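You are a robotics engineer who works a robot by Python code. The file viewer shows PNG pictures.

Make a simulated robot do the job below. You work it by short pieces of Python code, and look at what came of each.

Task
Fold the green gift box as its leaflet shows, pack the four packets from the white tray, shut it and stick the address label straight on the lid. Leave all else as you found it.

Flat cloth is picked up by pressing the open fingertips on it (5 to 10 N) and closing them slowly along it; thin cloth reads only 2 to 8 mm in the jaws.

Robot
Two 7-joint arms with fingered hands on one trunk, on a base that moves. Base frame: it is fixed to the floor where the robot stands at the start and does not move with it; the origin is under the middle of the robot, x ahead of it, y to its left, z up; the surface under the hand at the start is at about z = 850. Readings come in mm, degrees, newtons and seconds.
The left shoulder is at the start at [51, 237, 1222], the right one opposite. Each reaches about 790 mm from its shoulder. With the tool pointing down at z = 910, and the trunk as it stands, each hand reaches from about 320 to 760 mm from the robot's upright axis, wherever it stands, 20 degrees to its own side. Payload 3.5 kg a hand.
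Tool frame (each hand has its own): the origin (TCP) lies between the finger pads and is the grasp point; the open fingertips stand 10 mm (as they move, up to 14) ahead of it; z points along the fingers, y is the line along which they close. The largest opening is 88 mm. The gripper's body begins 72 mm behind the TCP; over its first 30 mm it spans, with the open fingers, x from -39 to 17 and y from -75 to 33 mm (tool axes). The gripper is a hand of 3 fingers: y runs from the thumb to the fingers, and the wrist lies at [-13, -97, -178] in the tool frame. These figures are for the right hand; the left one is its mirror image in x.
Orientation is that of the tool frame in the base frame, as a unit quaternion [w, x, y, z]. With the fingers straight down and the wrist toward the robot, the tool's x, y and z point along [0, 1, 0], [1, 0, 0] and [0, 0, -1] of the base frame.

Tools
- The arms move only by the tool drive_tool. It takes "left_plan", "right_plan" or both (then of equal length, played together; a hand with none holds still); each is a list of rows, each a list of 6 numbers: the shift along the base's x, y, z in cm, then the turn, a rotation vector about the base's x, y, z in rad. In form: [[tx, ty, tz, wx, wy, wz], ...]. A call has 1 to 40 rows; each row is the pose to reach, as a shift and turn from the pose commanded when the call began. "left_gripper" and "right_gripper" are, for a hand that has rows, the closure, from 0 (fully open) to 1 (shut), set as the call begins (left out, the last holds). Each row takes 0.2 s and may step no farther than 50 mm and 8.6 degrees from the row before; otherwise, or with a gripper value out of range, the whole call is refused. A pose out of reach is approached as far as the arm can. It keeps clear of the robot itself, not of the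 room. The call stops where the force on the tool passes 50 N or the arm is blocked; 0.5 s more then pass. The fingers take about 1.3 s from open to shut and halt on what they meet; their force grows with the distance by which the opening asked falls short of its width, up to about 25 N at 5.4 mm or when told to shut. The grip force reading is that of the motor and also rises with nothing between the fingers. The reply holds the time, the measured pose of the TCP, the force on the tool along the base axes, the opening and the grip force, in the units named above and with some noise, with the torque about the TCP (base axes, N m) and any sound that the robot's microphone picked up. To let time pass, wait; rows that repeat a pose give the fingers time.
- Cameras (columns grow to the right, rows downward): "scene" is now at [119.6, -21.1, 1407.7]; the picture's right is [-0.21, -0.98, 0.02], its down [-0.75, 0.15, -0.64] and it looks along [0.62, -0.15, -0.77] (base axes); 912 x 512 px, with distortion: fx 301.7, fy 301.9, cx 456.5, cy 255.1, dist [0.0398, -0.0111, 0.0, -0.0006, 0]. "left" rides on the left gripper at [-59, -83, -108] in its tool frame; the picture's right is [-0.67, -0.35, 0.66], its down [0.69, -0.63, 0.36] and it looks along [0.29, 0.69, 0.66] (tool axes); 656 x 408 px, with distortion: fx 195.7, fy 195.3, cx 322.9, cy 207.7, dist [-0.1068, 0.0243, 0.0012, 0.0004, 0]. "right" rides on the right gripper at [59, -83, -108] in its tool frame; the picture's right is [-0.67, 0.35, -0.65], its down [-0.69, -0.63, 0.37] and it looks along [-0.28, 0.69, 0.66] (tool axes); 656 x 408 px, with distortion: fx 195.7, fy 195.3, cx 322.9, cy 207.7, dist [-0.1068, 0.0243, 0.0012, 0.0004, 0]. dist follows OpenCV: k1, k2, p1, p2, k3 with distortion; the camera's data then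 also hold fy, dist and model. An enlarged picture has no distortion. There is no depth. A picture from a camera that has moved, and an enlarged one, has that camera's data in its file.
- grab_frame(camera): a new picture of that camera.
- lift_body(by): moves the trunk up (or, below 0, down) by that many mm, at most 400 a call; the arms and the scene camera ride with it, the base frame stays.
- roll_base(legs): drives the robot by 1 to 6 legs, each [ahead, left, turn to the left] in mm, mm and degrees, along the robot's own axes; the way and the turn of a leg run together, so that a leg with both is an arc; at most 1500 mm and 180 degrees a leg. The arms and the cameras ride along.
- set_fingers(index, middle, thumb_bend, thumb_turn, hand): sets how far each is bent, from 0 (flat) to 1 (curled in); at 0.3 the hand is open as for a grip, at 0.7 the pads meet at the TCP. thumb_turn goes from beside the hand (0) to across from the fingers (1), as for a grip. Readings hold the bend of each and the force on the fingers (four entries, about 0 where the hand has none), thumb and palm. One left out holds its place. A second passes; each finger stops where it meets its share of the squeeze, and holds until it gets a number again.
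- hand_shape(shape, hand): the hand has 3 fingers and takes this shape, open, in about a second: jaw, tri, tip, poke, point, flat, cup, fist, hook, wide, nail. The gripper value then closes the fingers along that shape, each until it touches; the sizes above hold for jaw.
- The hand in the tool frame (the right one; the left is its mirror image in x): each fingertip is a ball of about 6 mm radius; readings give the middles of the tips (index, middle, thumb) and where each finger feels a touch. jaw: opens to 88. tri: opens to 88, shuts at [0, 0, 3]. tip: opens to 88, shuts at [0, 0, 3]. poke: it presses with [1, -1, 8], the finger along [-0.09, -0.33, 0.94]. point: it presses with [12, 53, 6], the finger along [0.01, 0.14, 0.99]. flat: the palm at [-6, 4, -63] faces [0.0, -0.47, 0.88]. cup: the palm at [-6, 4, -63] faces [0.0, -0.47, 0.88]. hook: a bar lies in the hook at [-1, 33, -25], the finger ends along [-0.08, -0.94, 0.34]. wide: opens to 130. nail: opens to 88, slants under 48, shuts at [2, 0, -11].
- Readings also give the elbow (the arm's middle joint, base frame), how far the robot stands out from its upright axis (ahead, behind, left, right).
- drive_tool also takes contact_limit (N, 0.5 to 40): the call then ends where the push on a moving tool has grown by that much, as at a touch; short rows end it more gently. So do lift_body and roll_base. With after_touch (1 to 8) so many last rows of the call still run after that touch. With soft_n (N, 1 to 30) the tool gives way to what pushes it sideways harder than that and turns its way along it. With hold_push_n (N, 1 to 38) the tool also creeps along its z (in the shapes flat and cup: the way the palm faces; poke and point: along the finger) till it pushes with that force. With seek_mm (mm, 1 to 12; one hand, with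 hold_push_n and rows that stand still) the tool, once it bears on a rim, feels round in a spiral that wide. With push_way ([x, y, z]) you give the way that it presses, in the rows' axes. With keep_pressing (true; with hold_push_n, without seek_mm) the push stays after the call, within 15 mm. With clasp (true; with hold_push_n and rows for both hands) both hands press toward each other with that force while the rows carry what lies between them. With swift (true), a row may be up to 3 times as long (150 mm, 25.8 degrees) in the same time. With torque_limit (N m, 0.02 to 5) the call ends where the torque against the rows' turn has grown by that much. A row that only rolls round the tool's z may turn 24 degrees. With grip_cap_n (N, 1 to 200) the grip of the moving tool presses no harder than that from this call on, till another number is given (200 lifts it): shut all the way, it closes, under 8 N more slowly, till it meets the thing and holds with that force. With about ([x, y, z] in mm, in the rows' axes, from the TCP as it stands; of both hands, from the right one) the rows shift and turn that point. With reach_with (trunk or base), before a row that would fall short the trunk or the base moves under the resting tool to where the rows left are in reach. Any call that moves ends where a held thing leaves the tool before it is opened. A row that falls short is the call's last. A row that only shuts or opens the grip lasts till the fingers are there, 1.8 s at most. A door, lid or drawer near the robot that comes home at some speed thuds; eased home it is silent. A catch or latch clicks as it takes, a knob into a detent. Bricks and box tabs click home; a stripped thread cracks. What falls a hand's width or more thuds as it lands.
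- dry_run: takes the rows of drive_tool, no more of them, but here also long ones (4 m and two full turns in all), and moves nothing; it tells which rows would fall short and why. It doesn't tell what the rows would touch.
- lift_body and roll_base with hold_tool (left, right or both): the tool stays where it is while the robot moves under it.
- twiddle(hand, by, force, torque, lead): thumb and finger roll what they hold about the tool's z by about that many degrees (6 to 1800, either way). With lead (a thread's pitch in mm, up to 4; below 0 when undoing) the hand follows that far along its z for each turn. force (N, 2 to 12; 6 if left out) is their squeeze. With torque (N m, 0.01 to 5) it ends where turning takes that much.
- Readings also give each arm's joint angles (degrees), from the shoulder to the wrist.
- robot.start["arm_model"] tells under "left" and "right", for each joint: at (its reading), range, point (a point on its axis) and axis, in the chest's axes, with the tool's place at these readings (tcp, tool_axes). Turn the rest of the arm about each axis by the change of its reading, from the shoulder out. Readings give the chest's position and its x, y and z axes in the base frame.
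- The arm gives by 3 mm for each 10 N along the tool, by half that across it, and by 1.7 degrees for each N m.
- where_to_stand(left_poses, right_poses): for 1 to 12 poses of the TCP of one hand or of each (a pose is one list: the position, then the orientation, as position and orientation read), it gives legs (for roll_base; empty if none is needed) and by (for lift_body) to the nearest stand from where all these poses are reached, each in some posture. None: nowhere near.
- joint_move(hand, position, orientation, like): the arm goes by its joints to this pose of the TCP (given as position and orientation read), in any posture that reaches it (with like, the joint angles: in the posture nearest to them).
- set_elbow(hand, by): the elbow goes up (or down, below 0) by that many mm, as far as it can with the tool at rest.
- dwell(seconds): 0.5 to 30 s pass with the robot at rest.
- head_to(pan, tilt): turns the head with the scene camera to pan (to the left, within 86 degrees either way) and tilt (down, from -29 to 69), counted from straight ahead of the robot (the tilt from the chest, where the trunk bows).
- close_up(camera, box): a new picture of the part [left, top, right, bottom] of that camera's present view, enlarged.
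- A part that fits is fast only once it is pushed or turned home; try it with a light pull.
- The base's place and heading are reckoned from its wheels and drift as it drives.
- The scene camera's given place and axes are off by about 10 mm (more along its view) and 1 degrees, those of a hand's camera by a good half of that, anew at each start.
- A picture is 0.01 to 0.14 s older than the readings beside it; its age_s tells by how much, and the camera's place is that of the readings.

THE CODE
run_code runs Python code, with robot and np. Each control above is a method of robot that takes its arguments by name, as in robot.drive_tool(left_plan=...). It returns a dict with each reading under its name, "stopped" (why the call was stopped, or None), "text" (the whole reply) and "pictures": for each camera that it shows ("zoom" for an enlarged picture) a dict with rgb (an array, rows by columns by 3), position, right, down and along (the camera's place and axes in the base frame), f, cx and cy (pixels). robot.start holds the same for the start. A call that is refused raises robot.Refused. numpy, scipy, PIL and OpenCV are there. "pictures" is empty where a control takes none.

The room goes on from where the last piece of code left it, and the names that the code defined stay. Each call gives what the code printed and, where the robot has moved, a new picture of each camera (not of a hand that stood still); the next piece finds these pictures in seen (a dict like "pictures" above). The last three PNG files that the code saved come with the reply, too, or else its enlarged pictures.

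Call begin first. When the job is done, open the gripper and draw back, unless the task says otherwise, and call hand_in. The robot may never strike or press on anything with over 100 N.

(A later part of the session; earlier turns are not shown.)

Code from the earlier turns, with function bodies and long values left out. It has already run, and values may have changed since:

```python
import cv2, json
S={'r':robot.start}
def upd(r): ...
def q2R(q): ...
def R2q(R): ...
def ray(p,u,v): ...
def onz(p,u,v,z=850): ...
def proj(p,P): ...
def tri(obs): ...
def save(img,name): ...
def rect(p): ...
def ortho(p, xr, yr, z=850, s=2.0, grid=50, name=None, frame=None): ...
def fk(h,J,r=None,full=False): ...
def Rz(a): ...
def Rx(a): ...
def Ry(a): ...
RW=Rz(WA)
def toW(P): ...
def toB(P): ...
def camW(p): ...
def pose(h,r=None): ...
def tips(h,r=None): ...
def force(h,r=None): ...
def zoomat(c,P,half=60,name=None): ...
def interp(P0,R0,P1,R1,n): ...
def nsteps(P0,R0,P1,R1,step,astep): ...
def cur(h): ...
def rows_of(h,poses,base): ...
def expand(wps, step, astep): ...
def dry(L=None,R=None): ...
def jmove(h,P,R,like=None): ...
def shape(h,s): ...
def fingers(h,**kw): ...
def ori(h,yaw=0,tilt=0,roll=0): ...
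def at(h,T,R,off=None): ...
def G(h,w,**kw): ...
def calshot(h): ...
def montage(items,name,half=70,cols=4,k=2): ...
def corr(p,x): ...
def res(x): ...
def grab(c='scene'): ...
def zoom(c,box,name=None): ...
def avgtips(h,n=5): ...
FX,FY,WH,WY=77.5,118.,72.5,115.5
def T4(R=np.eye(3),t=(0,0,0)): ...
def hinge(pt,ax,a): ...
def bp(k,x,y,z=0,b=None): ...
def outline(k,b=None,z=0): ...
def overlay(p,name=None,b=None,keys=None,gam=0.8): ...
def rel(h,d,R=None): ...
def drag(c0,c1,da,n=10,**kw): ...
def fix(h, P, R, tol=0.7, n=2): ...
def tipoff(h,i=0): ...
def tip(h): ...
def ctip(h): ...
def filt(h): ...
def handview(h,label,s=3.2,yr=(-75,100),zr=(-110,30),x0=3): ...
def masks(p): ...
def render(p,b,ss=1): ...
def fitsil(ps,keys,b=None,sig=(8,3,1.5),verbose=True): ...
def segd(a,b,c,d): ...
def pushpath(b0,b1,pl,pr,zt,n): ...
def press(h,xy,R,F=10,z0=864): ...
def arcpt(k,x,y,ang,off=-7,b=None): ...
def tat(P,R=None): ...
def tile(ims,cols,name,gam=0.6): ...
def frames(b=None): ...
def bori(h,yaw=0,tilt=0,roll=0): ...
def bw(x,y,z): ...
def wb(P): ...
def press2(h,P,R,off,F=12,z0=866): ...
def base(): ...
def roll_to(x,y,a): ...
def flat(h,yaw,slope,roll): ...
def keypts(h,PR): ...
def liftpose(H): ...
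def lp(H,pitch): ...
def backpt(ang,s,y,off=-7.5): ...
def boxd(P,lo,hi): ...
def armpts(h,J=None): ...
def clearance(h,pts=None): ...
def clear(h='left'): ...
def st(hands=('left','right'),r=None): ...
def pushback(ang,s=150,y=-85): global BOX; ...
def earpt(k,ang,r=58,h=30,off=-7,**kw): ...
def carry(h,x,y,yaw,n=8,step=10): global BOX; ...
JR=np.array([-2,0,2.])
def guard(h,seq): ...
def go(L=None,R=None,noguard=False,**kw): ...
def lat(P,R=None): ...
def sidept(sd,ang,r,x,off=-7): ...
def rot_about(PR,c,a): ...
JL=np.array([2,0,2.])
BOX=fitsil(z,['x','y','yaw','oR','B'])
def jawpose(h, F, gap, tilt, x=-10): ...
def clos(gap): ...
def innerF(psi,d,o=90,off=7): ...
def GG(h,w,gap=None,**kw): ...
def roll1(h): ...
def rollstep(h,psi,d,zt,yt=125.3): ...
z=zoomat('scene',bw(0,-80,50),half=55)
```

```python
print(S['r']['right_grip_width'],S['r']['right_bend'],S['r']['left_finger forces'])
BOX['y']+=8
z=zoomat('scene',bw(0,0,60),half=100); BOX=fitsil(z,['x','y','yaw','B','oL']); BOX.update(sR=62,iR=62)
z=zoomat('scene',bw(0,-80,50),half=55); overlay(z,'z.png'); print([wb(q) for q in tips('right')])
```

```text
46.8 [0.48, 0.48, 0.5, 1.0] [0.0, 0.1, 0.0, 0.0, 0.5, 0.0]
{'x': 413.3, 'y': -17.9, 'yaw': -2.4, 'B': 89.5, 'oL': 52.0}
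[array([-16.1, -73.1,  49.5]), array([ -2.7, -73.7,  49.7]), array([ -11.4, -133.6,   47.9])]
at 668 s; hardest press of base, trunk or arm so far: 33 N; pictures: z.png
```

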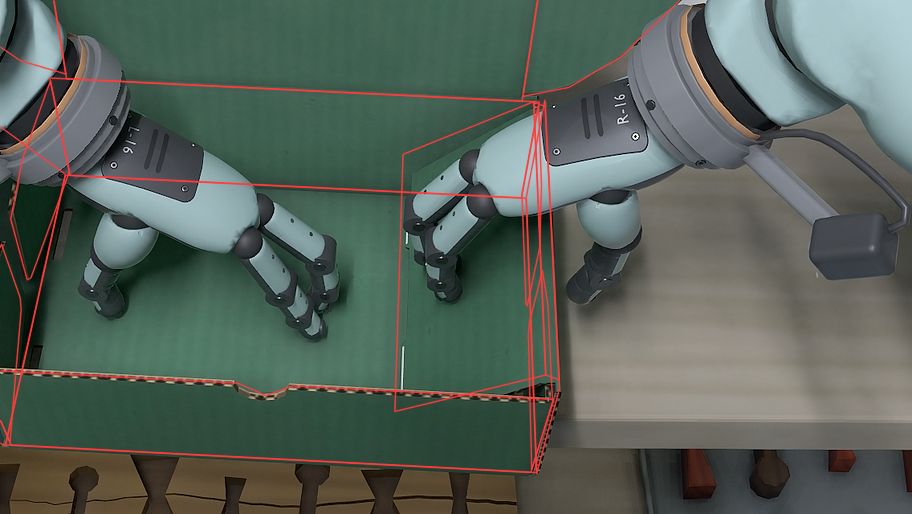

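```python
st('left'); print(cur('left')[0],S['r']['chest position'])
def repress(h,F=16):
    for i in range(8):
        r=G(h,cur(h),hold=2,quiet=True); f=(np.array(r[h+'_mean force'])@RW)[2]
        if f>F*0.85: break
        G(h,rel(h,(0,0,-min(2.5,max(0.6,(F-f)/4)))),quiet=True)
    st(h)
repress('left')
def tcpbox(h,y,z,x=-10,tilt=0):
    s=-1 if h=='right' else 1; R=bori(h,90,tilt); return (bw(x,s*y,z)-R@np.array([2*s,0,3.]),R)
for y,z_ in ((108,46),(113,43)):
    r=G('right',tcpbox('right',y,z_),step=3,hold=3); print([wb(q) for q in tips('right')],r['left_finger forces'])
z=zoomat('scene',bw(0,-80,50),half=55); save(255*(z['rgb']/255.)**0.7,'z.png');
```

```text
L P [407.9  17.7 861.3] F [ 0.7 -0.6  1.8] ff [0.0, 0.1, 0.0, 0.5, 0.0] J [55, 34, -56, 76, 113, -72, -38] el [212, 305, 1073] table 138
[407.8  17.1 853.6] [102.5, 232.0, 1217.3]
L P [407.3  17.9 862.3] F [-0.3  0.8 15.1] ff [0.0, 3.9, 0.0, 10.9, 0.1] J [55, 34, -56, 76, 113, -72, -38] el [208, 304, 1075] table 137
R P [ 397.  -126.5  899.9] F [0.6 1.9 1.8] ff [1.6, 0.8, 0.0, 0.0, 0.0] J [42, 30, -32, 89, 101, -94, -18] el [178, -389, 1025] disp 114
[array([-16.3, -80.7,  45.8]), array([ -2.7, -80.3,  47.3]), array([ -11.2, -139.3,   48.2])] [0.1, 4.2, 0.0, 0.0, 10.5, 0.1]
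R P [ 396.3 -129.8  896.4] F [0.4 2.4 0.8] ff [1.6, 1.2, 0.0, 0.0, 0.0] J [42, 30, -31, 89, 101, -94, -19] el [174, -391, 1024] disp 111
[array([-18.3, -84.1,  43.5]), array([ -3.2, -83.6,  43.8]), array([ -11.7, -142.6,   44.7])] [0.0, 1.6, 0.0, 0.0, 11.4, 0.0]
at 680 s; hardest press of base, trunk or arm so far: 33 N; pictures: scene, right, z.png
```

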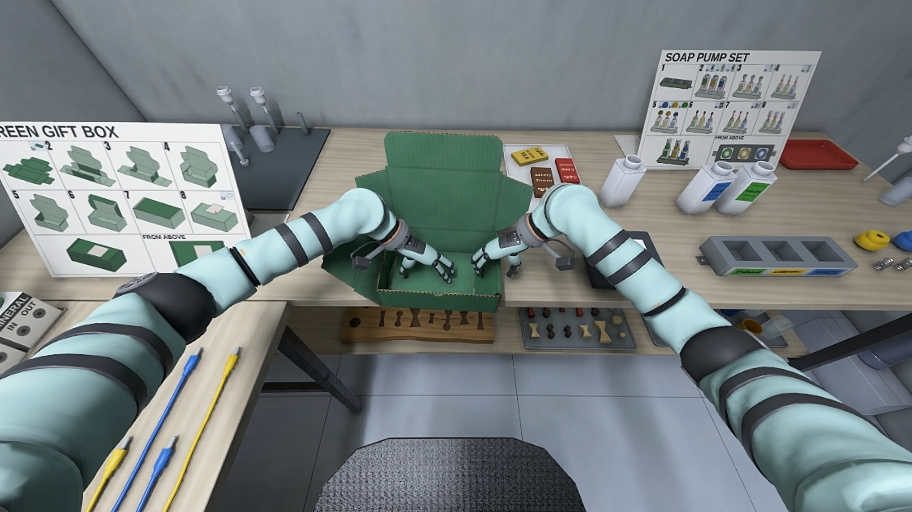

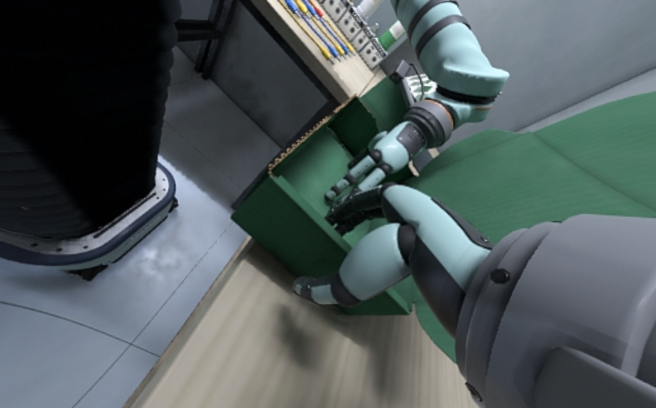

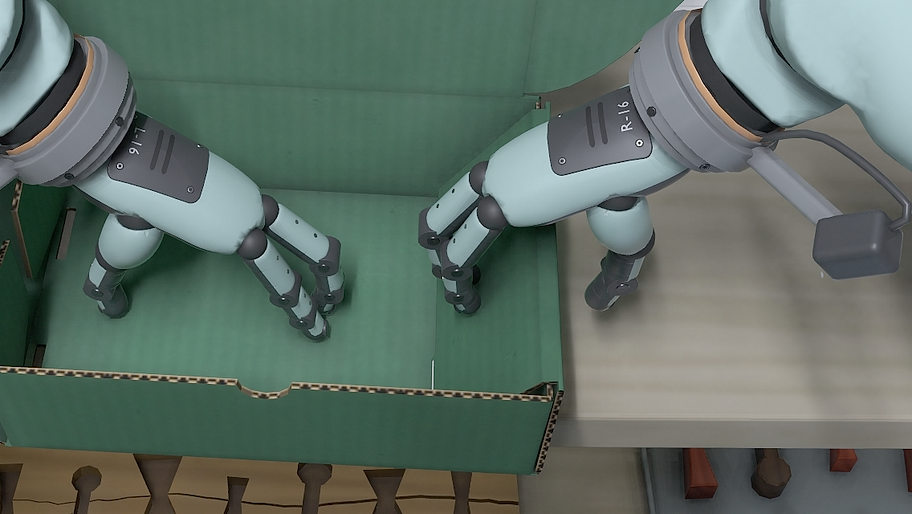

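```python
G('left',rel('left',(0,0,-1)),quiet=True)
r=G('right',tcpbox('right',115,41),rg=1.0,hold=10,grip_cap_n=12); print(r['right_grip_width'],r['right_grasp_force'],[wb(q) for q in tips('right')],r['left_finger forces'])
z=zoomat('scene',bw(0,-90,40),half=50); save(255*(z['rgb']/255.)**0.7,'z.png')
zoomat('left',bw(-30,-110,10),half=50,name='z2.png');
```

```text
R P [ 397.1 -131.8  895.4] F [0.4 1.8 1.3] ff [0.6, 1.3, 0.0, 0.2, 0.0] J [42, 30, -31, 89, 101, -94, -19] el [172, -393, 1025] disp 110
31.1 0.0 [array([-16.1, -83.5,  42.4]), array([ -2.3, -85.1,  41.4]), array([ -11.7, -125.2,   42.9])] [0.0, 4.8, 0.0, 0.0, 9.7, 0.0]
at 686 s; hardest press of base, trunk or arm so far: 33 N; pictures: scene, right, z.png, z2.png
```

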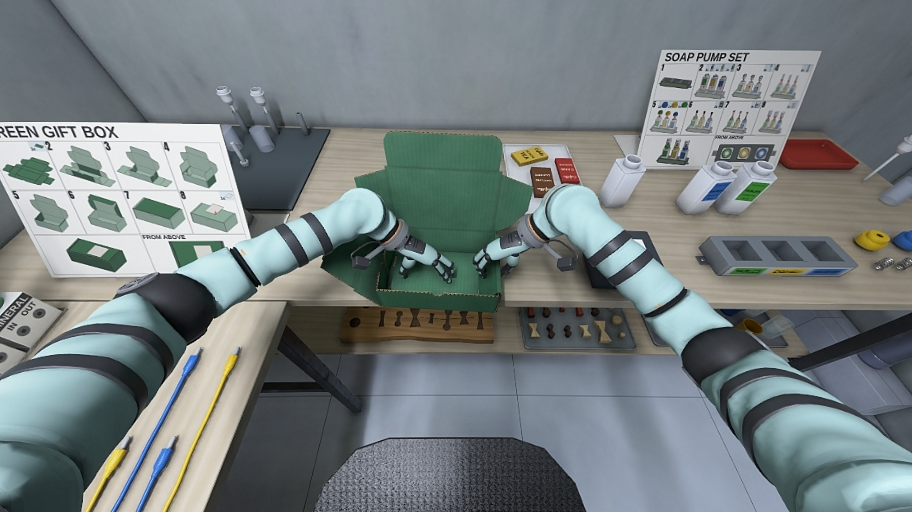

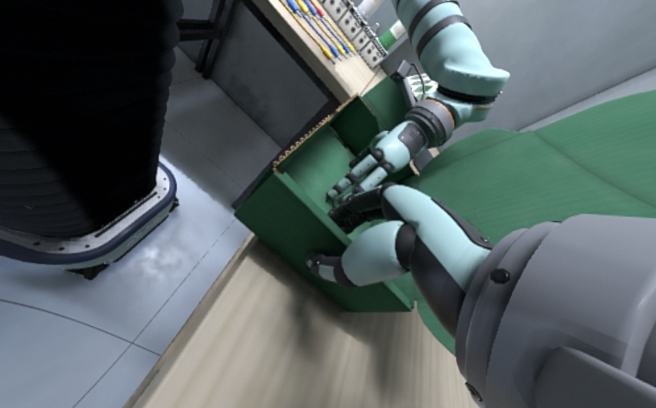

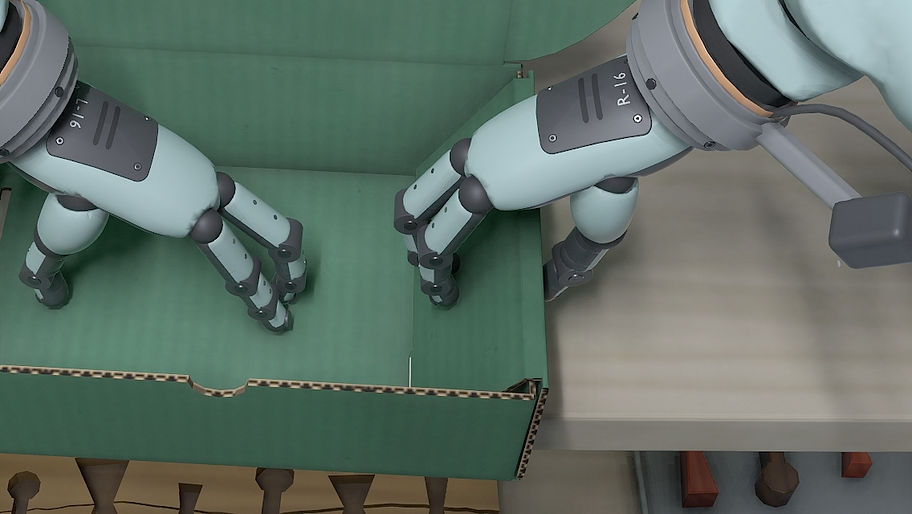

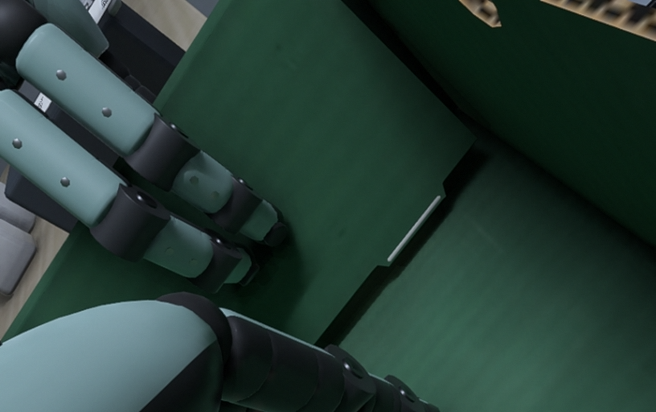

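```python
def show(h='right'):
    r=S['r']; t=[wb(q) for q in tips(h)]
    print('w',r[h+'_grip_width'],'g',r[h+'_grasp_force'],'ff',r[h+'_finger forces'],'F',np.array(r.get(h+'_mean force',r[h+'_force']))@RW,'idx',t[0][1:],'mid',t[1][1:],'thumb',t[2][1:],[l for l in r['text'].split('\n') if not l.startswith(('left','right','time_s','trunk travel','robot x','stands out','chest ','head pan','hardest'))])
for i in range(3):
    upd(robot.dwell(seconds=1.0)); show()
```

```text
w 21.6 g 12.3 ff [3.2, 1.2, 0.0, 0.0, 9.5, 0.0] F [-0.7 -4.5 -0. ] idx [-95.5  40.6] mid [-94.3  40. ] thumb [-123.3   41.1] []
w 21.6 g 11.5 ff [3.4, 1.2, 0.0, 0.0, 9.1, 0.1] F [-0.5 -4.3 -0.2] idx [-95.6  40.8] mid [-94.4  40.2] thumb [-123.4   41.2] []
w 21.7 g 12.1 ff [3.1, 1.4, 0.0, 0.0, 9.3, 0.0] F [-0.2 -4.7 -0. ] idx [-95.5  40.7] mid [-94.3  40.1] thumb [-123.3   41.2] []
at 691 s; hardest press of base, trunk or arm so far: 33 N; pictures: scene, right
```

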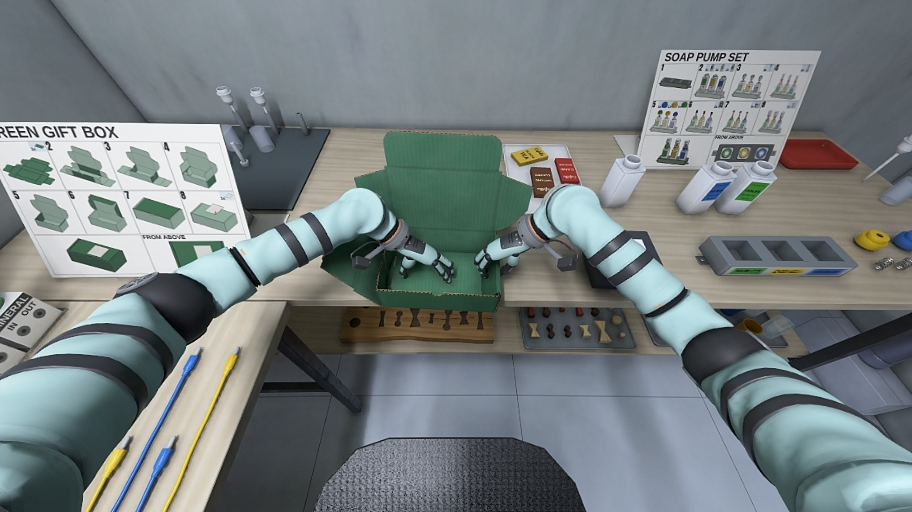

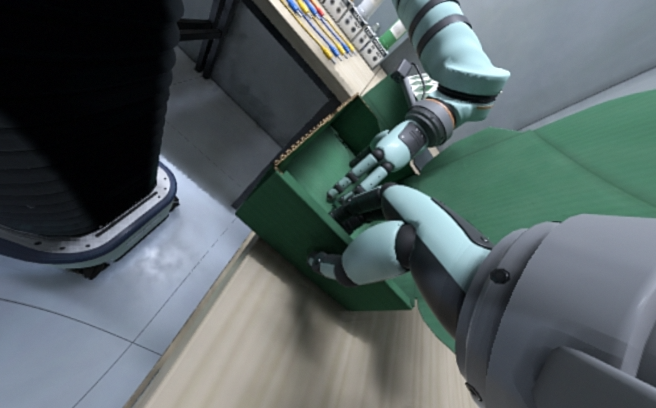

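```python
zl=zoomat('left',bw(-30,-110,10),half=45); ims=[zl['rgb']]
r=G('right',tcpbox('right',117,41),rg=1.0,hold=6,grip_cap_n=24,quiet=True); show()
r=G('right',tcpbox('right',119,41),hold=5,quiet=True); show()
zl=zoomat('left',bw(-30,-110,10),half=45); ims.append(zl['rgb']); tile(ims,2,'z2.png',0.5)
z=zoomat('scene',bw(0,-90,40),half=50); save(255*(z['rgb']/255.)**0.7,'z.png')
```

```text
w 20.5 g 23.9 ff [11.1, 5.1, 0.1, 0.0, 20.6, 0.0] F [-0.4 -3.6  0.4] idx [-94.8  42.2] mid [-94.8  43.3] thumb [-122.   44.] []
w 20.8 g 24.0 ff [13.3, 6.7, 0.1, 0.0, 18.2, 0.0] F [-1.   1.4 -0.3] idx [-96.6  41.9] mid [-95.9  41.6] thumb [-122.1   43.9] []
at 698 s; hardest press of base, trunk or arm so far: 33 N; pictures: scene, z2.png, z.png
```

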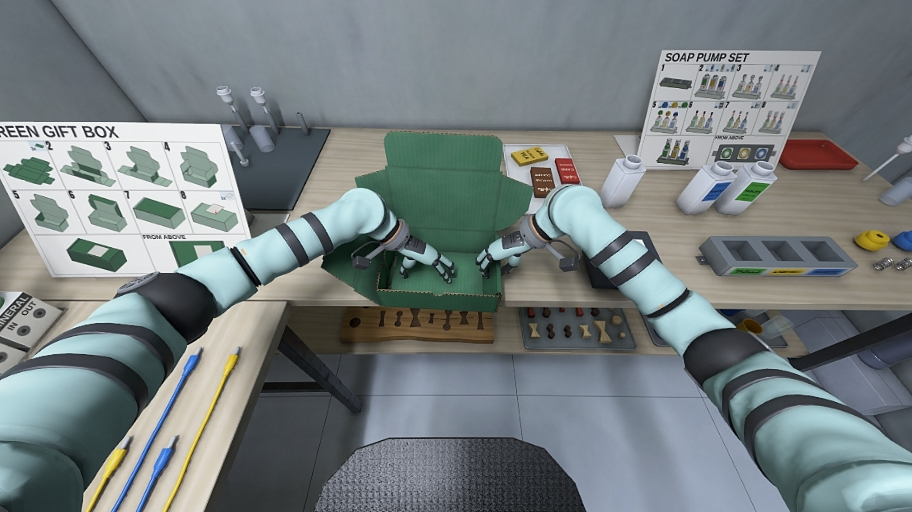

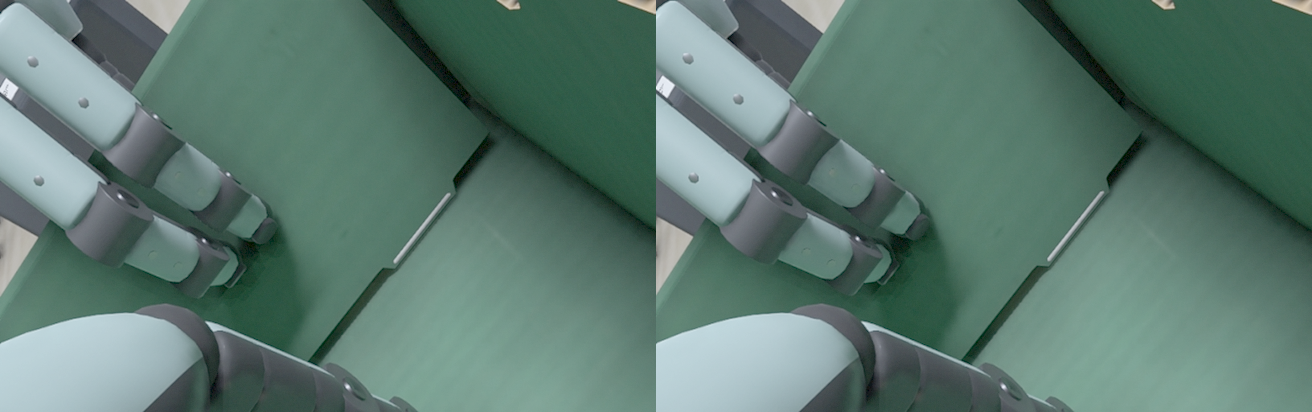

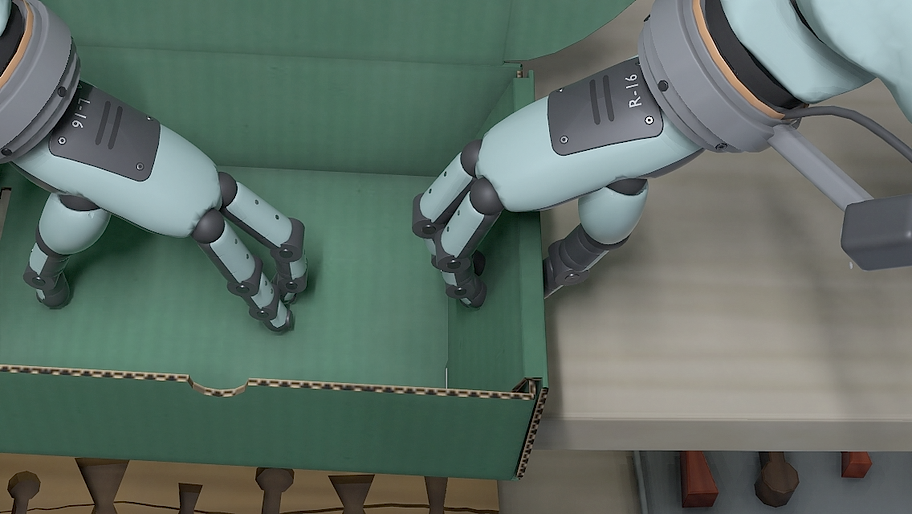

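```python
r=GG('right',cur('right'),gap=52,hold=6,quiet=True); show()
r=G('right',tcpbox('right',108,23),step=4,hold=3,quiet=True); show()
r=G('right',tcpbox('right',110,23),rg=1.0,hold=12,grip_cap_n=200,quiet=True); show()
upd(robot.dwell(seconds=1.5)); show()
zl=zoomat('left',bw(-30,-110,10),half=45); tile([zl['rgb']],1,'z2.png',0.5)
```

```text
w 48.4 g 0.1 ff [0.8, 0.7, 0.1, 0.0, 0.0, 0.0] F [0.3 1.3 0.3] idx [-85.8  41.9] mid [-85.5  41.4] thumb [-145.9   41.8] []
w 49.4 g 0.0 ff [0.6, 0.1, 0.0, 0.0, 0.0, 0.0] F [-0.   0.4  0.2] idx [-74.6  22.9] mid [-74.2  24.4] thumb [-134.6   24.8] []
w 23.4 g 24.6 ff [9.0, 3.3, 0.0, 0.0, 20.4, 0.0] F [-0.2 -3.7  0.2] idx [-89.3  24.1] mid [-88.8  24.5] thumb [-119.2   25.4] []
w 22.7 g 24.8 ff [8.0, 3.0, 0.0, 0.1, 19.6, 0.1] F [-0.4 -7.7 -0.1] idx [-91.   24.2] mid [-90.   25.8] thumb [-117.8   25.3] []
at 710 s; hardest press of base, trunk or arm so far: 33 N; pictures: scene, right, z2.png
```

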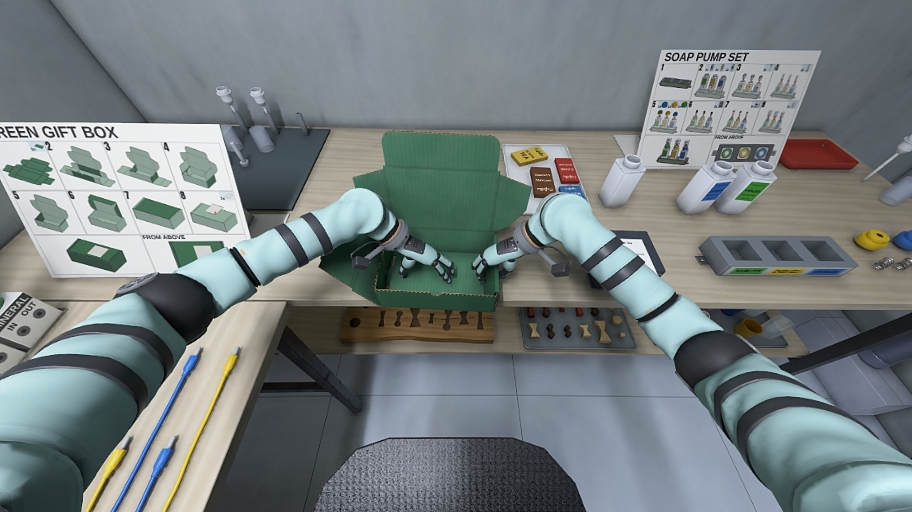

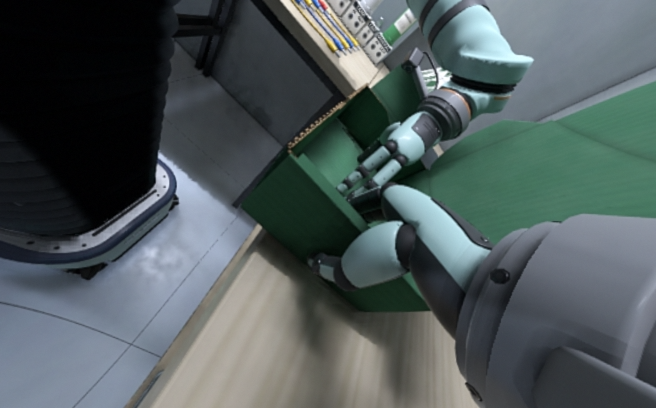

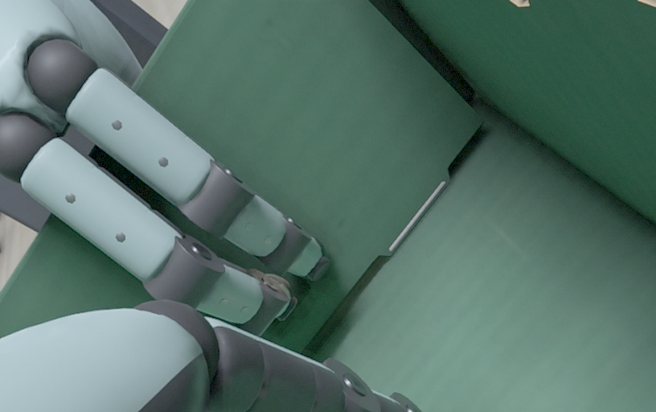

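```python
G('left',rel('left',(0,0,-2)),quiet=True,hold=2); print(S['r']['left_finger forces'])
for y in (112,114,116,118):
    r=G('right',tcpbox('right',y,23),step=1,hold=3,quiet=True); show()
zl=zoomat('left',bw(-30,-110,10),half=45); tile([zl['rgb']],1,'z2.png',0.5)
```

```text
[0.0, 9.9, 0.0, 0.0, 11.0, 0.0]
w 13.6 g 25.0 ff [8.9, 3.7, 0.1, 0.0, 20.7, 0.0] F [ 0.8 -7.4 -0. ] idx [-101.5   22.8] mid [-101.1   24.9] thumb [-118.1   24.6] []
w 13.3 g 25.4 ff [10.1, 4.9, 0.1, 0.0, 19.3, 0.1] F [-0.7 -4.4 -0.1] idx [-101.2   23. ] mid [-100.2   25.2] thumb [-117.1   25.1] []
w 13.1 g 25.2 ff [10.1, 6.1, 0.0, 0.1, 18.0, 0.1] F [ 1.8 -1.7  0.1] idx [-101.8   24.3] mid [-101.6   25.7] thumb [-117.8   25.1] []
w 11.9 g 25.1 ff [12.0, 7.2, 0.0, 0.0, 17.5, 0.0] F [ 0.7  0.7 -0.2] idx [-102.2   24.1] mid [-101.3   24.7] thumb [-118.3   24.8] []
at 719 s; hardest press of base, trunk or arm so far: 33 N; pictures: scene, right, z2.png
```

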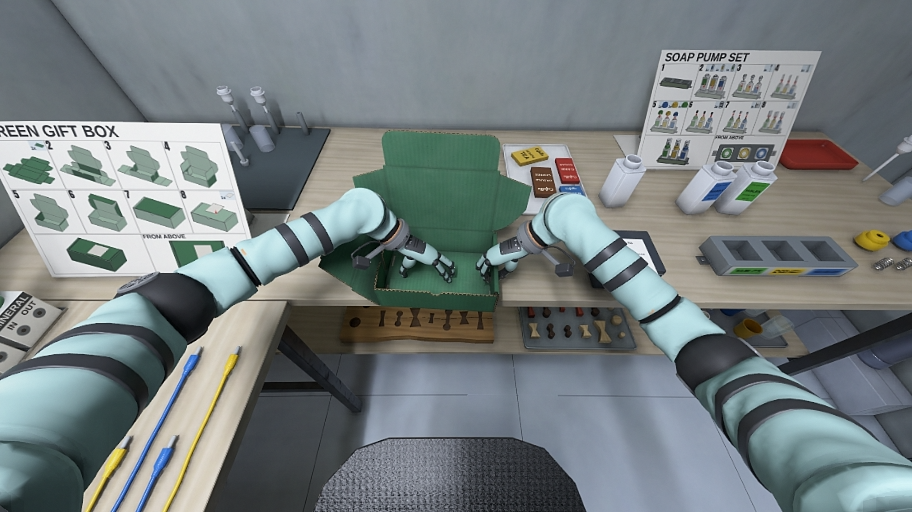

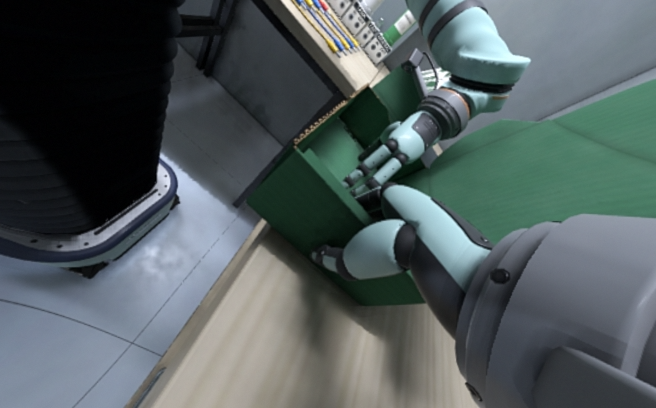

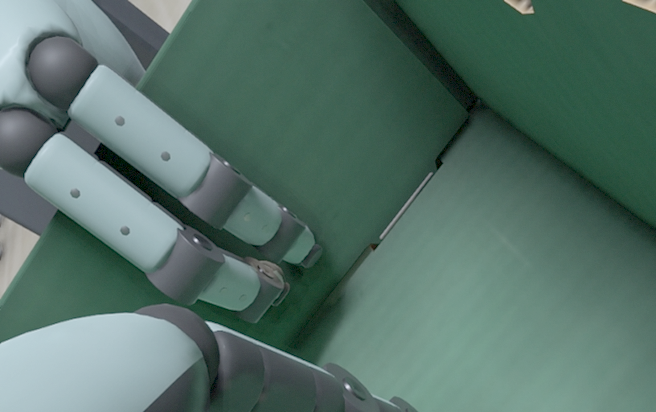

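```python
_upd0=upd
LOG=[]
def upd(r):
    if 'left_position' in r: S['r']=r
    for l in r.get('text','').split('\n'):
        if l and not l.startswith(('left_','right_','time_s','trunk travel','robot x','stands out','chest ','head pan','left joints allow','right joints allow','hardest press')):
            LOG.append((r.get('time_s'),l)); print('  >>',l[:200])
    return r
r=GG('right',cur('right'),gap=70,hold=8,quiet=True); show()
G('right',rel('right',(0,0,75)),step=12,quiet=True)
G('right',(bw(-20,-230,170),bori('right',80,5)))
zl=zoomat('left',bw(-30,-110,10),half=45); tile([zl['rgb']],1,'z2.png',0.5)
BOX.update(oR=90,sR=90,iR=90); BOX['y']+=4
z=zoomat('scene',bw(0,0,60),half=100); BOX=fitsil(z,['x','y','yaw','B','oL'])
z=zoomat('scene',bw(0,-100,30),half=43); save(255*(z['rgb']/255.)**0.6,'z.png')
```

```text
>> heard: click, click, click, click
w 57.6 g 0.0 ff [0.1, 0.0, 0.0, 0.1, 0.0, 0.0] F [-0.1  0.4 -0.3] idx [-83.7  22.5] mid [-82.   21.4] thumb [-154.1   24. ] ['heard: click, click, click, click']
R P [ 385.4 -243.4 1021. ] F [0.5 0.1 0. ] ff [0.0, 0.0, 0.0, 0.1, 0.0] J [39, 52, -18, 102, 121, -98, -8] el [141, -489, 1087] disp 198
{'x': 413.5, 'y': -13.1, 'yaw': -2.8, 'B': 89.5, 'oL': 52.8}
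at 732 s; hardest press of base, trunk or arm so far: 33 N; pictures: scene, right, z2.png, z.png
```

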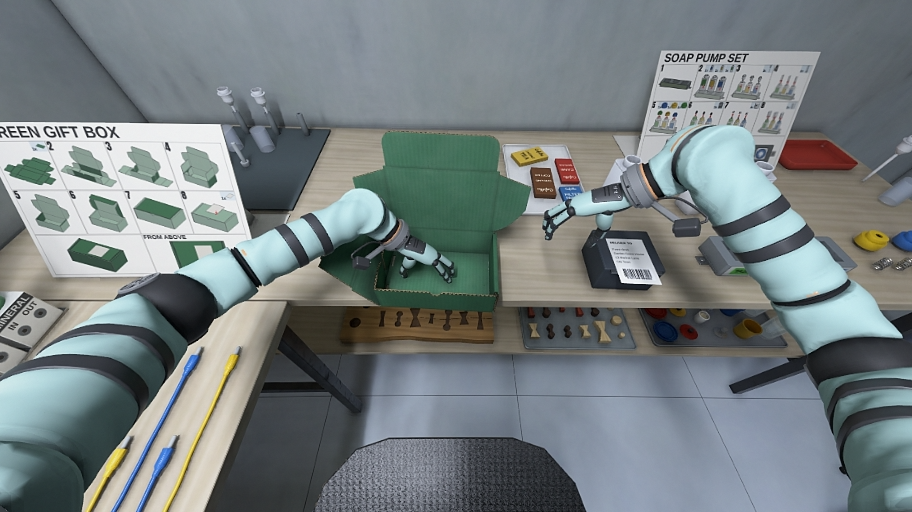

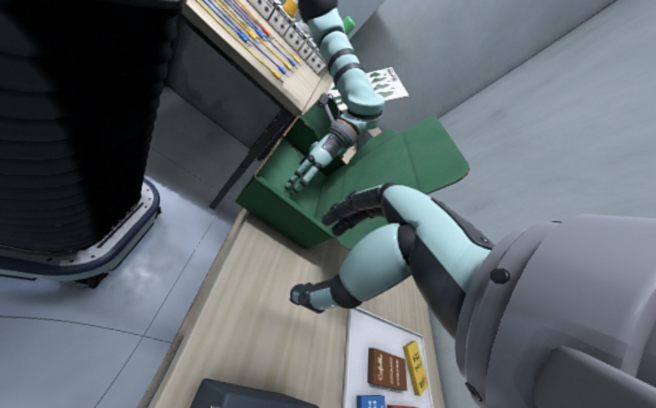

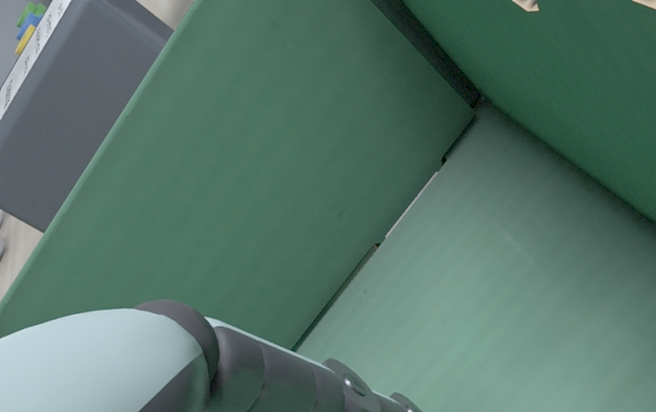

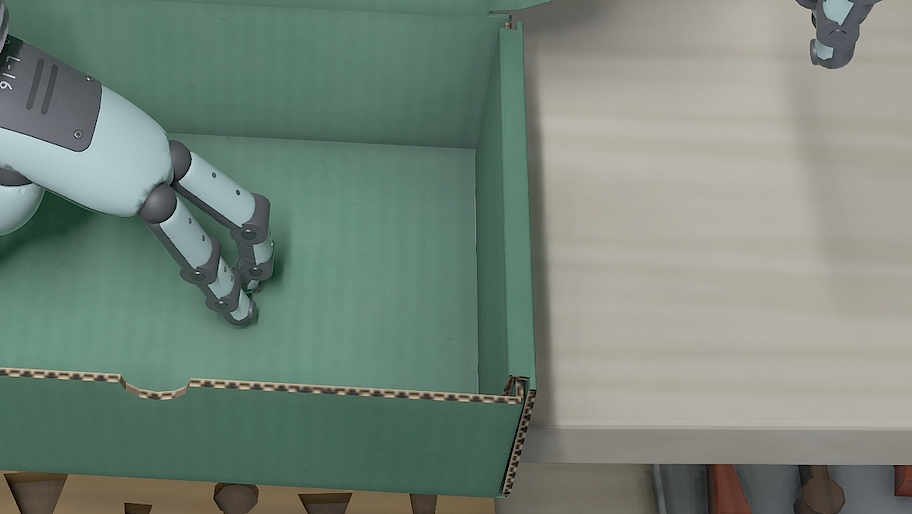

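```python
def marks(p,pts,name=None,gam=0.55,k=1,crop=None):
    im=(255*(p['rgb']/255.)**gam).astype(np.uint8).copy()
    if k!=1: im=cv2.resize(im,None,fx=k,fy=k,interpolation=cv2.INTER_CUBIC)
    for q in pts:
        u,v=proj(p,q)[0]; cv2.circle(im,(int(round((u+.5)*k)),int(round((v+.5)*k))),2,(255,0,0),-1)
    if crop: im=im[crop[1]*k:crop[3]*k,crop[0]*k:crop[2]*k]
    if name: save(im,name)
    return im
pts=[bw(x,y,2) for x in (-24,0,24,55,76) for y in (-109,-100,-90)]+[bw(x,y,75.5) for x in (-74,0,74) for y in (-110.5,-119)]
marks(z,pts,'z.png',k=2,crop=(330,0,630,514));
```

```text
at 732 s; hardest press of base, trunk or arm so far: 33 N; pictures: z.png
```

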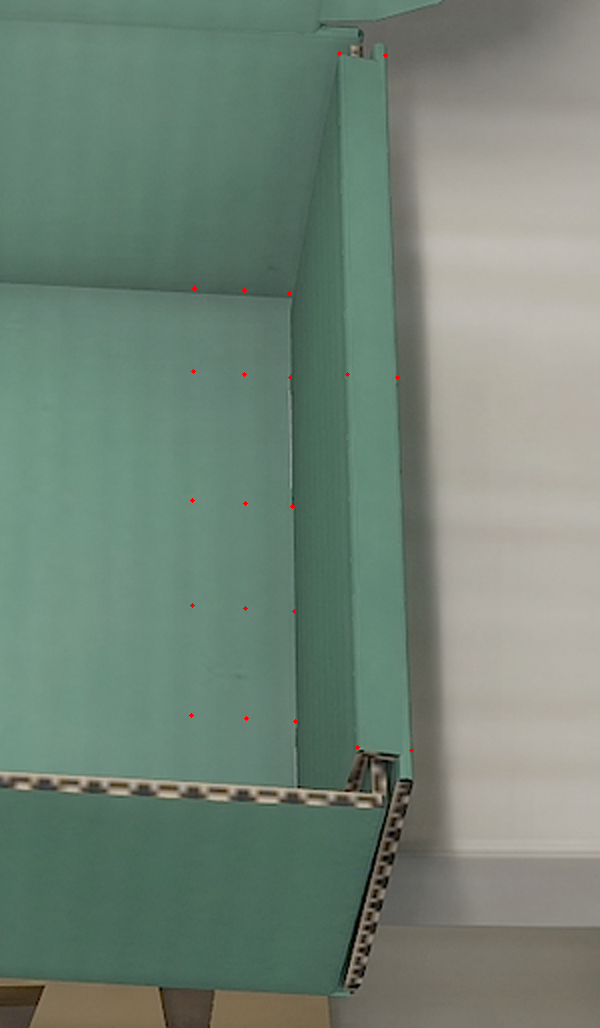

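```python
G('left',rel('left',(0,0,60)),step=15,quiet=True)
G('left',[at('left',bw(-10,55,140),bori('left',88,0),JL),at('left',bw(-15,200,210),bori('left',88,0),JL)])
Rr=bori('right',88,1.6)
G('right',at('right',bw(0,-43,120),Rr,JR),rg=0.0)
G('right',at('right',bw(0,-43,30),Rr,JR),step=15,quiet=True)
press2('right',bw(0,-43,0),Rr,JR,F=22)
BOX.update(eFL=82,eBL=82,F=85)
z=zoomat('scene',bw(0,20,60),half=100); BOX=fitsil(z,['x','y','yaw','B','oL'])
z=zoomat('scene',bw(0,100,40),half=55); overlay(z,'z.png');
```

```text
L P [ 408.5  185.9 1058.3] F [-0.6  0.8 -0.5] ff [0.0, 0.1, 0.0, 0.0, 0.0] J [63, 65, -46, 90, 142, -94, -29] el [172, 421, 1194] leaflet 194
R P [409.1 -54.9 971.9] F [-0.1  0.3 -0.7] ff [0.0, 0.0, 0.1, 0.1, 0.0] J [54, 26, -35, 89, 101, -94, -4] el [215, -353, 1062] disp 150
R P [407.9 -55.4 860.1] F [ 1.3 -3.2 19.9] ff [0.1, 10.3, 0.1, 9.4, 0.0] J [44, 20, -35, 78, 91, -85, -22] el [185, -335, 1009] disp 118
{'x': 413.6, 'y': -13.5, 'yaw': -2.9, 'B': 89.7, 'oL': 52.1}
at 749 s; hardest press of base, trunk or arm so far: 33 N; pictures: scene, right, left, z.png
```

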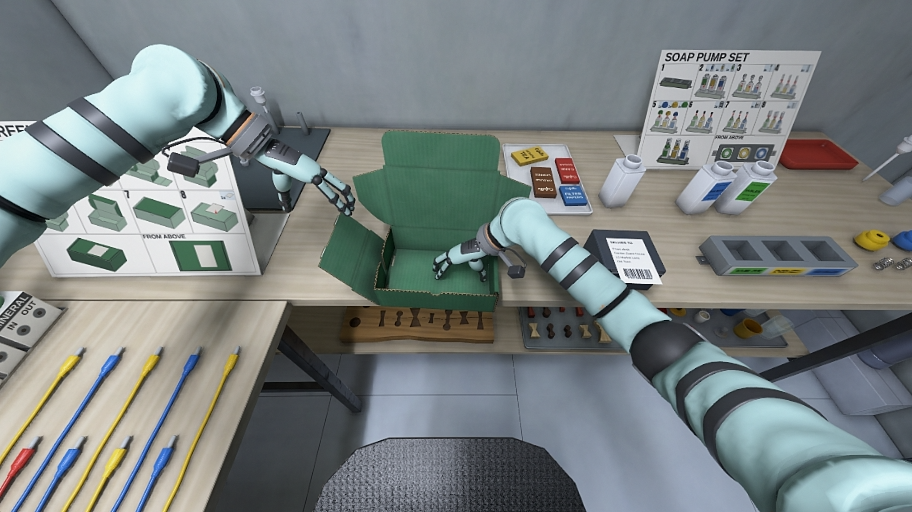

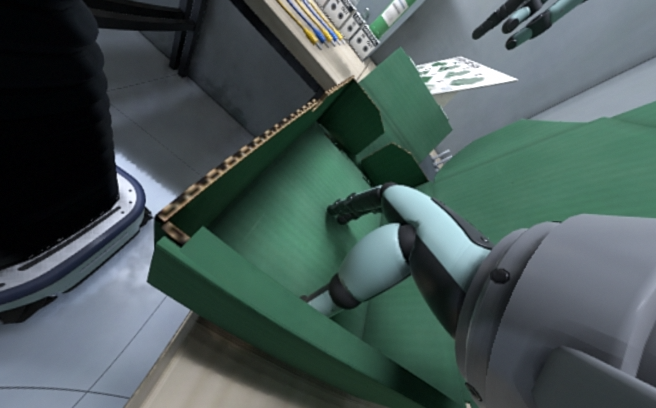

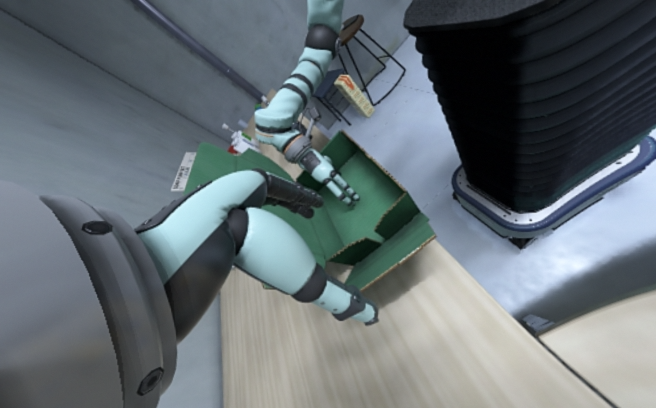

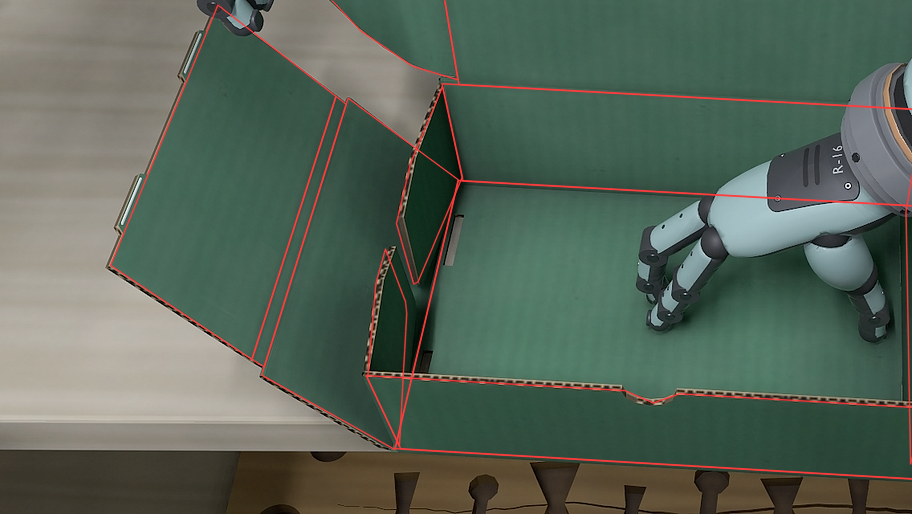

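```python
roll1('left')
BOX.update(oL=90,sL=40,iL=40,eFL=90,eBL=90)
z=zoomat('scene',bw(0,80,70),half=60); overlay(z,'z.png'); print(S['r']['right_finger forces'])
```

```text
L P [ 414.4  259.4 1002. ] F [ 0.2  0.  -0. ] ff [0.0, 0.0, 0.0, 0.0, 0.0] J [56, 66, -44, 79, 144, -98, -44] el [158, 430, 1169] leaflet 133
L P [409.1 145.9 990.6] F [0.4 0.6 0.2] ff [0.0, 0.8, 0.1, 0.1, 0.0] J [59, 57, -48, 89, 132, -87, -32] el [182, 398, 1154] leaflet 179
L P [408.6 100.7 976.8] F [-0.7  1.7  1.8] ff [2.2, 0.0, 0.0, 0.1, 0.0] J [60, 51, -51, 89, 126, -83, -29] el [200, 374, 1144] leaflet 203
L P [406.1  84.8 945.8] F [-0.1  1.2  1.4] ff [0.0, 1.8, 0.0, 0.1, 0.1] J [54, 48, -48, 86, 126, -79, -36] el [193, 365, 1109] leaflet 185
[0.1, 10.1, 0.0, 0.1, 10.0, 0.0]
at 764 s; hardest press of base, trunk or arm so far: 33 N; pictures: scene, left, z.png
```

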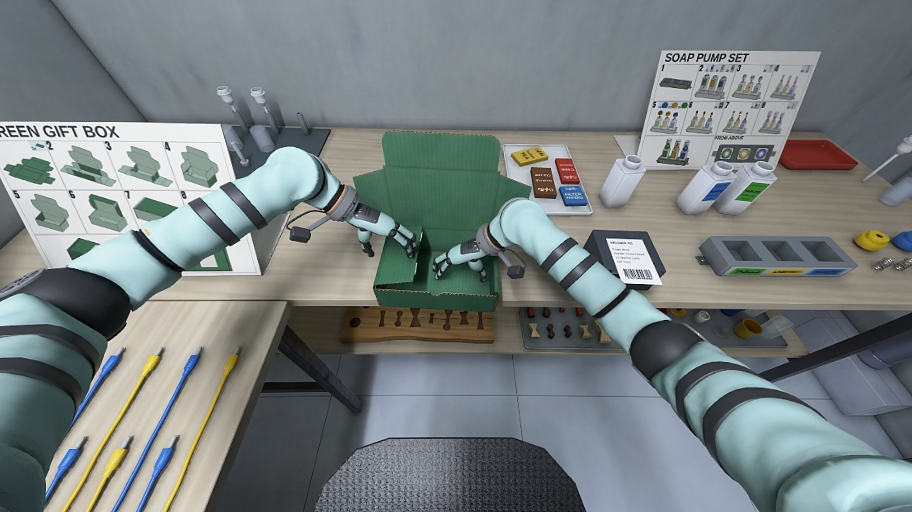

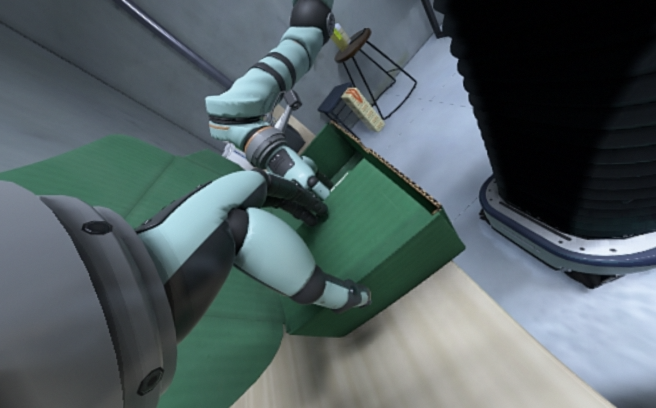

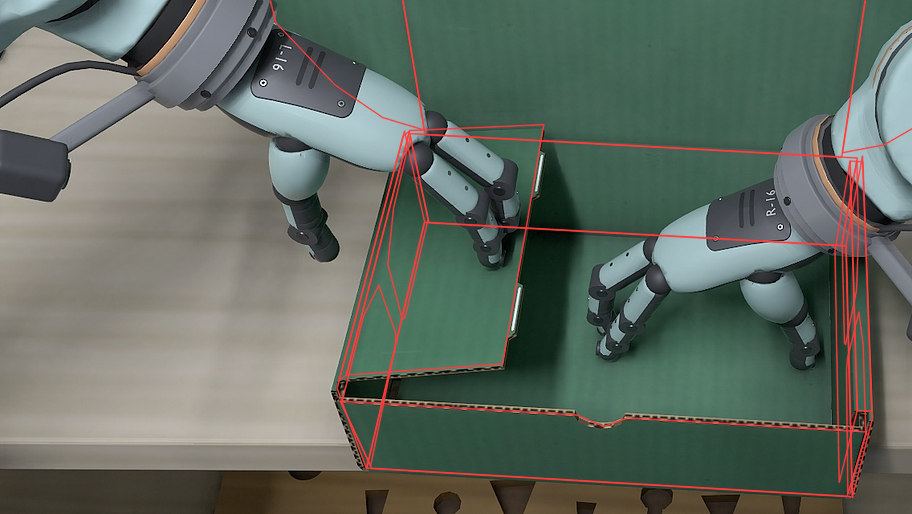

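```python
GG('left',[jawpose('left',innerF(p_,57),78,t) for p_,t in ((92,5),(105,3),(118,1),(130,0))],step=6,hold=2,quiet=True); show('left')
GG('left',[jawpose('left',innerF(p_,56),78,0) for p_ in (138,145,151)],step=5,hold=2,quiet=True); show('left')
BOX.update(sL=75,iL=75)
z=zoomat('scene',bw(0,90,40),half=50); overlay(z,'z.png');
```

```text
w 65.2 g 0.1 ff [0.0, 1.8, 0.1, 0.0, 0.0, 0.1] F [ 0.2 -0.4  1.9] idx [63.8 46.3] mid [62.9 46.7] thumb [141.8  46.1] []
w 66.2 g 0.1 ff [1.0, 0.9, 0.0, 0.1, 0.0, 0.0] F [ 0.  -1.1  1.8] idx [76.2 29.5] mid [77.3 30.2] thumb [155.5  30.3] []
at 771 s; hardest press of base, trunk or arm so far: 33 N; pictures: scene, left, z.png
```

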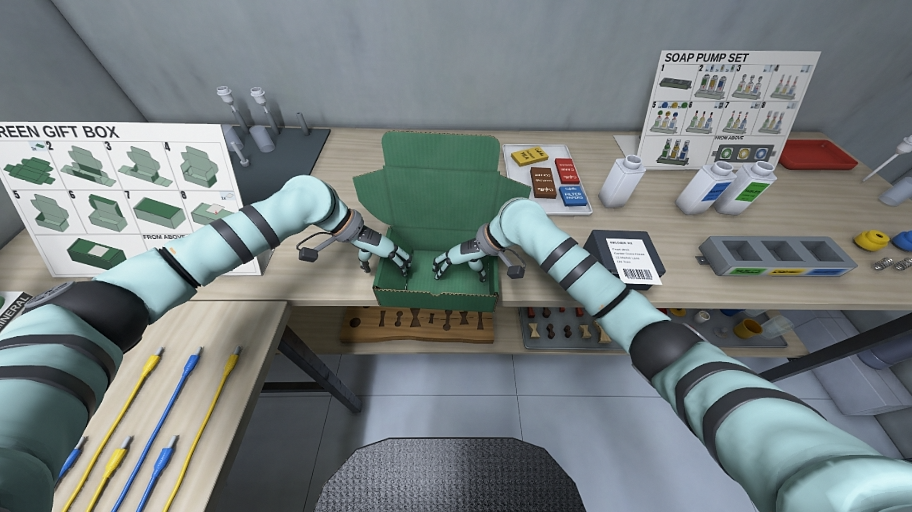

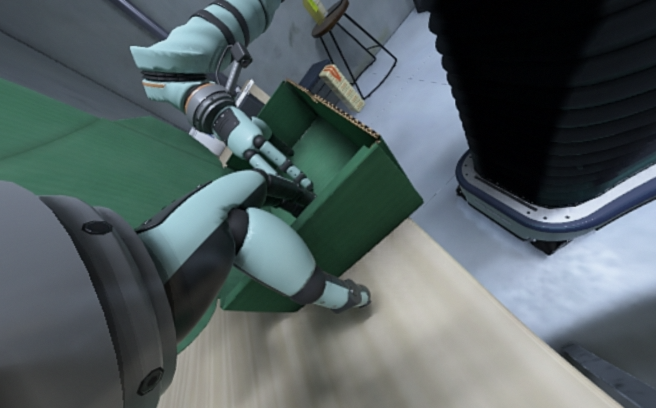

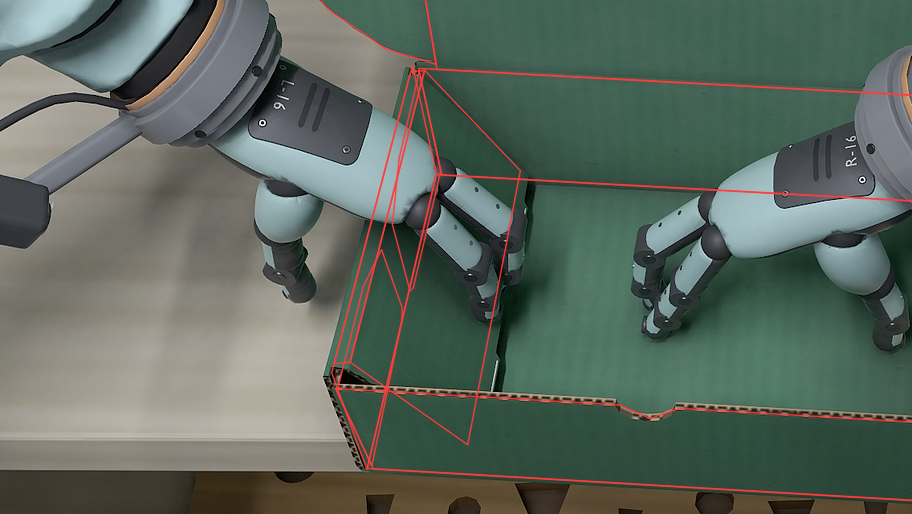

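```python
r=G('left',tcpbox('left',116,24),step=3,hold=2,quiet=True); show('left')
r=G('left',tcpbox('left',116,23),lg=1.0,hold=14,grip_cap_n=200,quiet=True); show('left')
for i in range(2):
    upd(robot.dwell(seconds=1.5)); show('left')
zr=zoomat('right',bw(-30,110,10),half=45); tile([zr['rgb']],1,'z2.png',0.5)
```

```text
w 66.5 g 0.0 ff [0.8, 0.8, 0.0, 0.1, 0.0, 0.0] F [ 0.  -0.8  1.4] idx [76.4 24.2] mid [76.8 23.3] thumb [155.7  24.3] []
w 47.1 g 0.0 ff [0.8, 0.2, 0.1, 0.1, 0.0, 0.0] F [-0.1 -0.8  1. ] idx [74.5 23.7] mid [73.7 23.4] thumb [131.   23.8] []
w 46.6 g 4.7 ff [1.4, 0.1, 0.0, 0.0, 0.3, 0.0] F [-0.  -1.   0.3] idx [77.5 22.5] mid [75.6 22.8] thumb [127.2  25.4] []
w 46.6 g 5.1 ff [1.5, 0.1, 0.0, 0.0, 0.3, 0.0] F [-0.2 -1.2  0. ] idx [78.5 22.9] mid [75.5 22.8] thumb [127.1  25.4] []
at 782 s; hardest press of base, trunk or arm so far: 33 N; pictures: scene, left, z2.png
```

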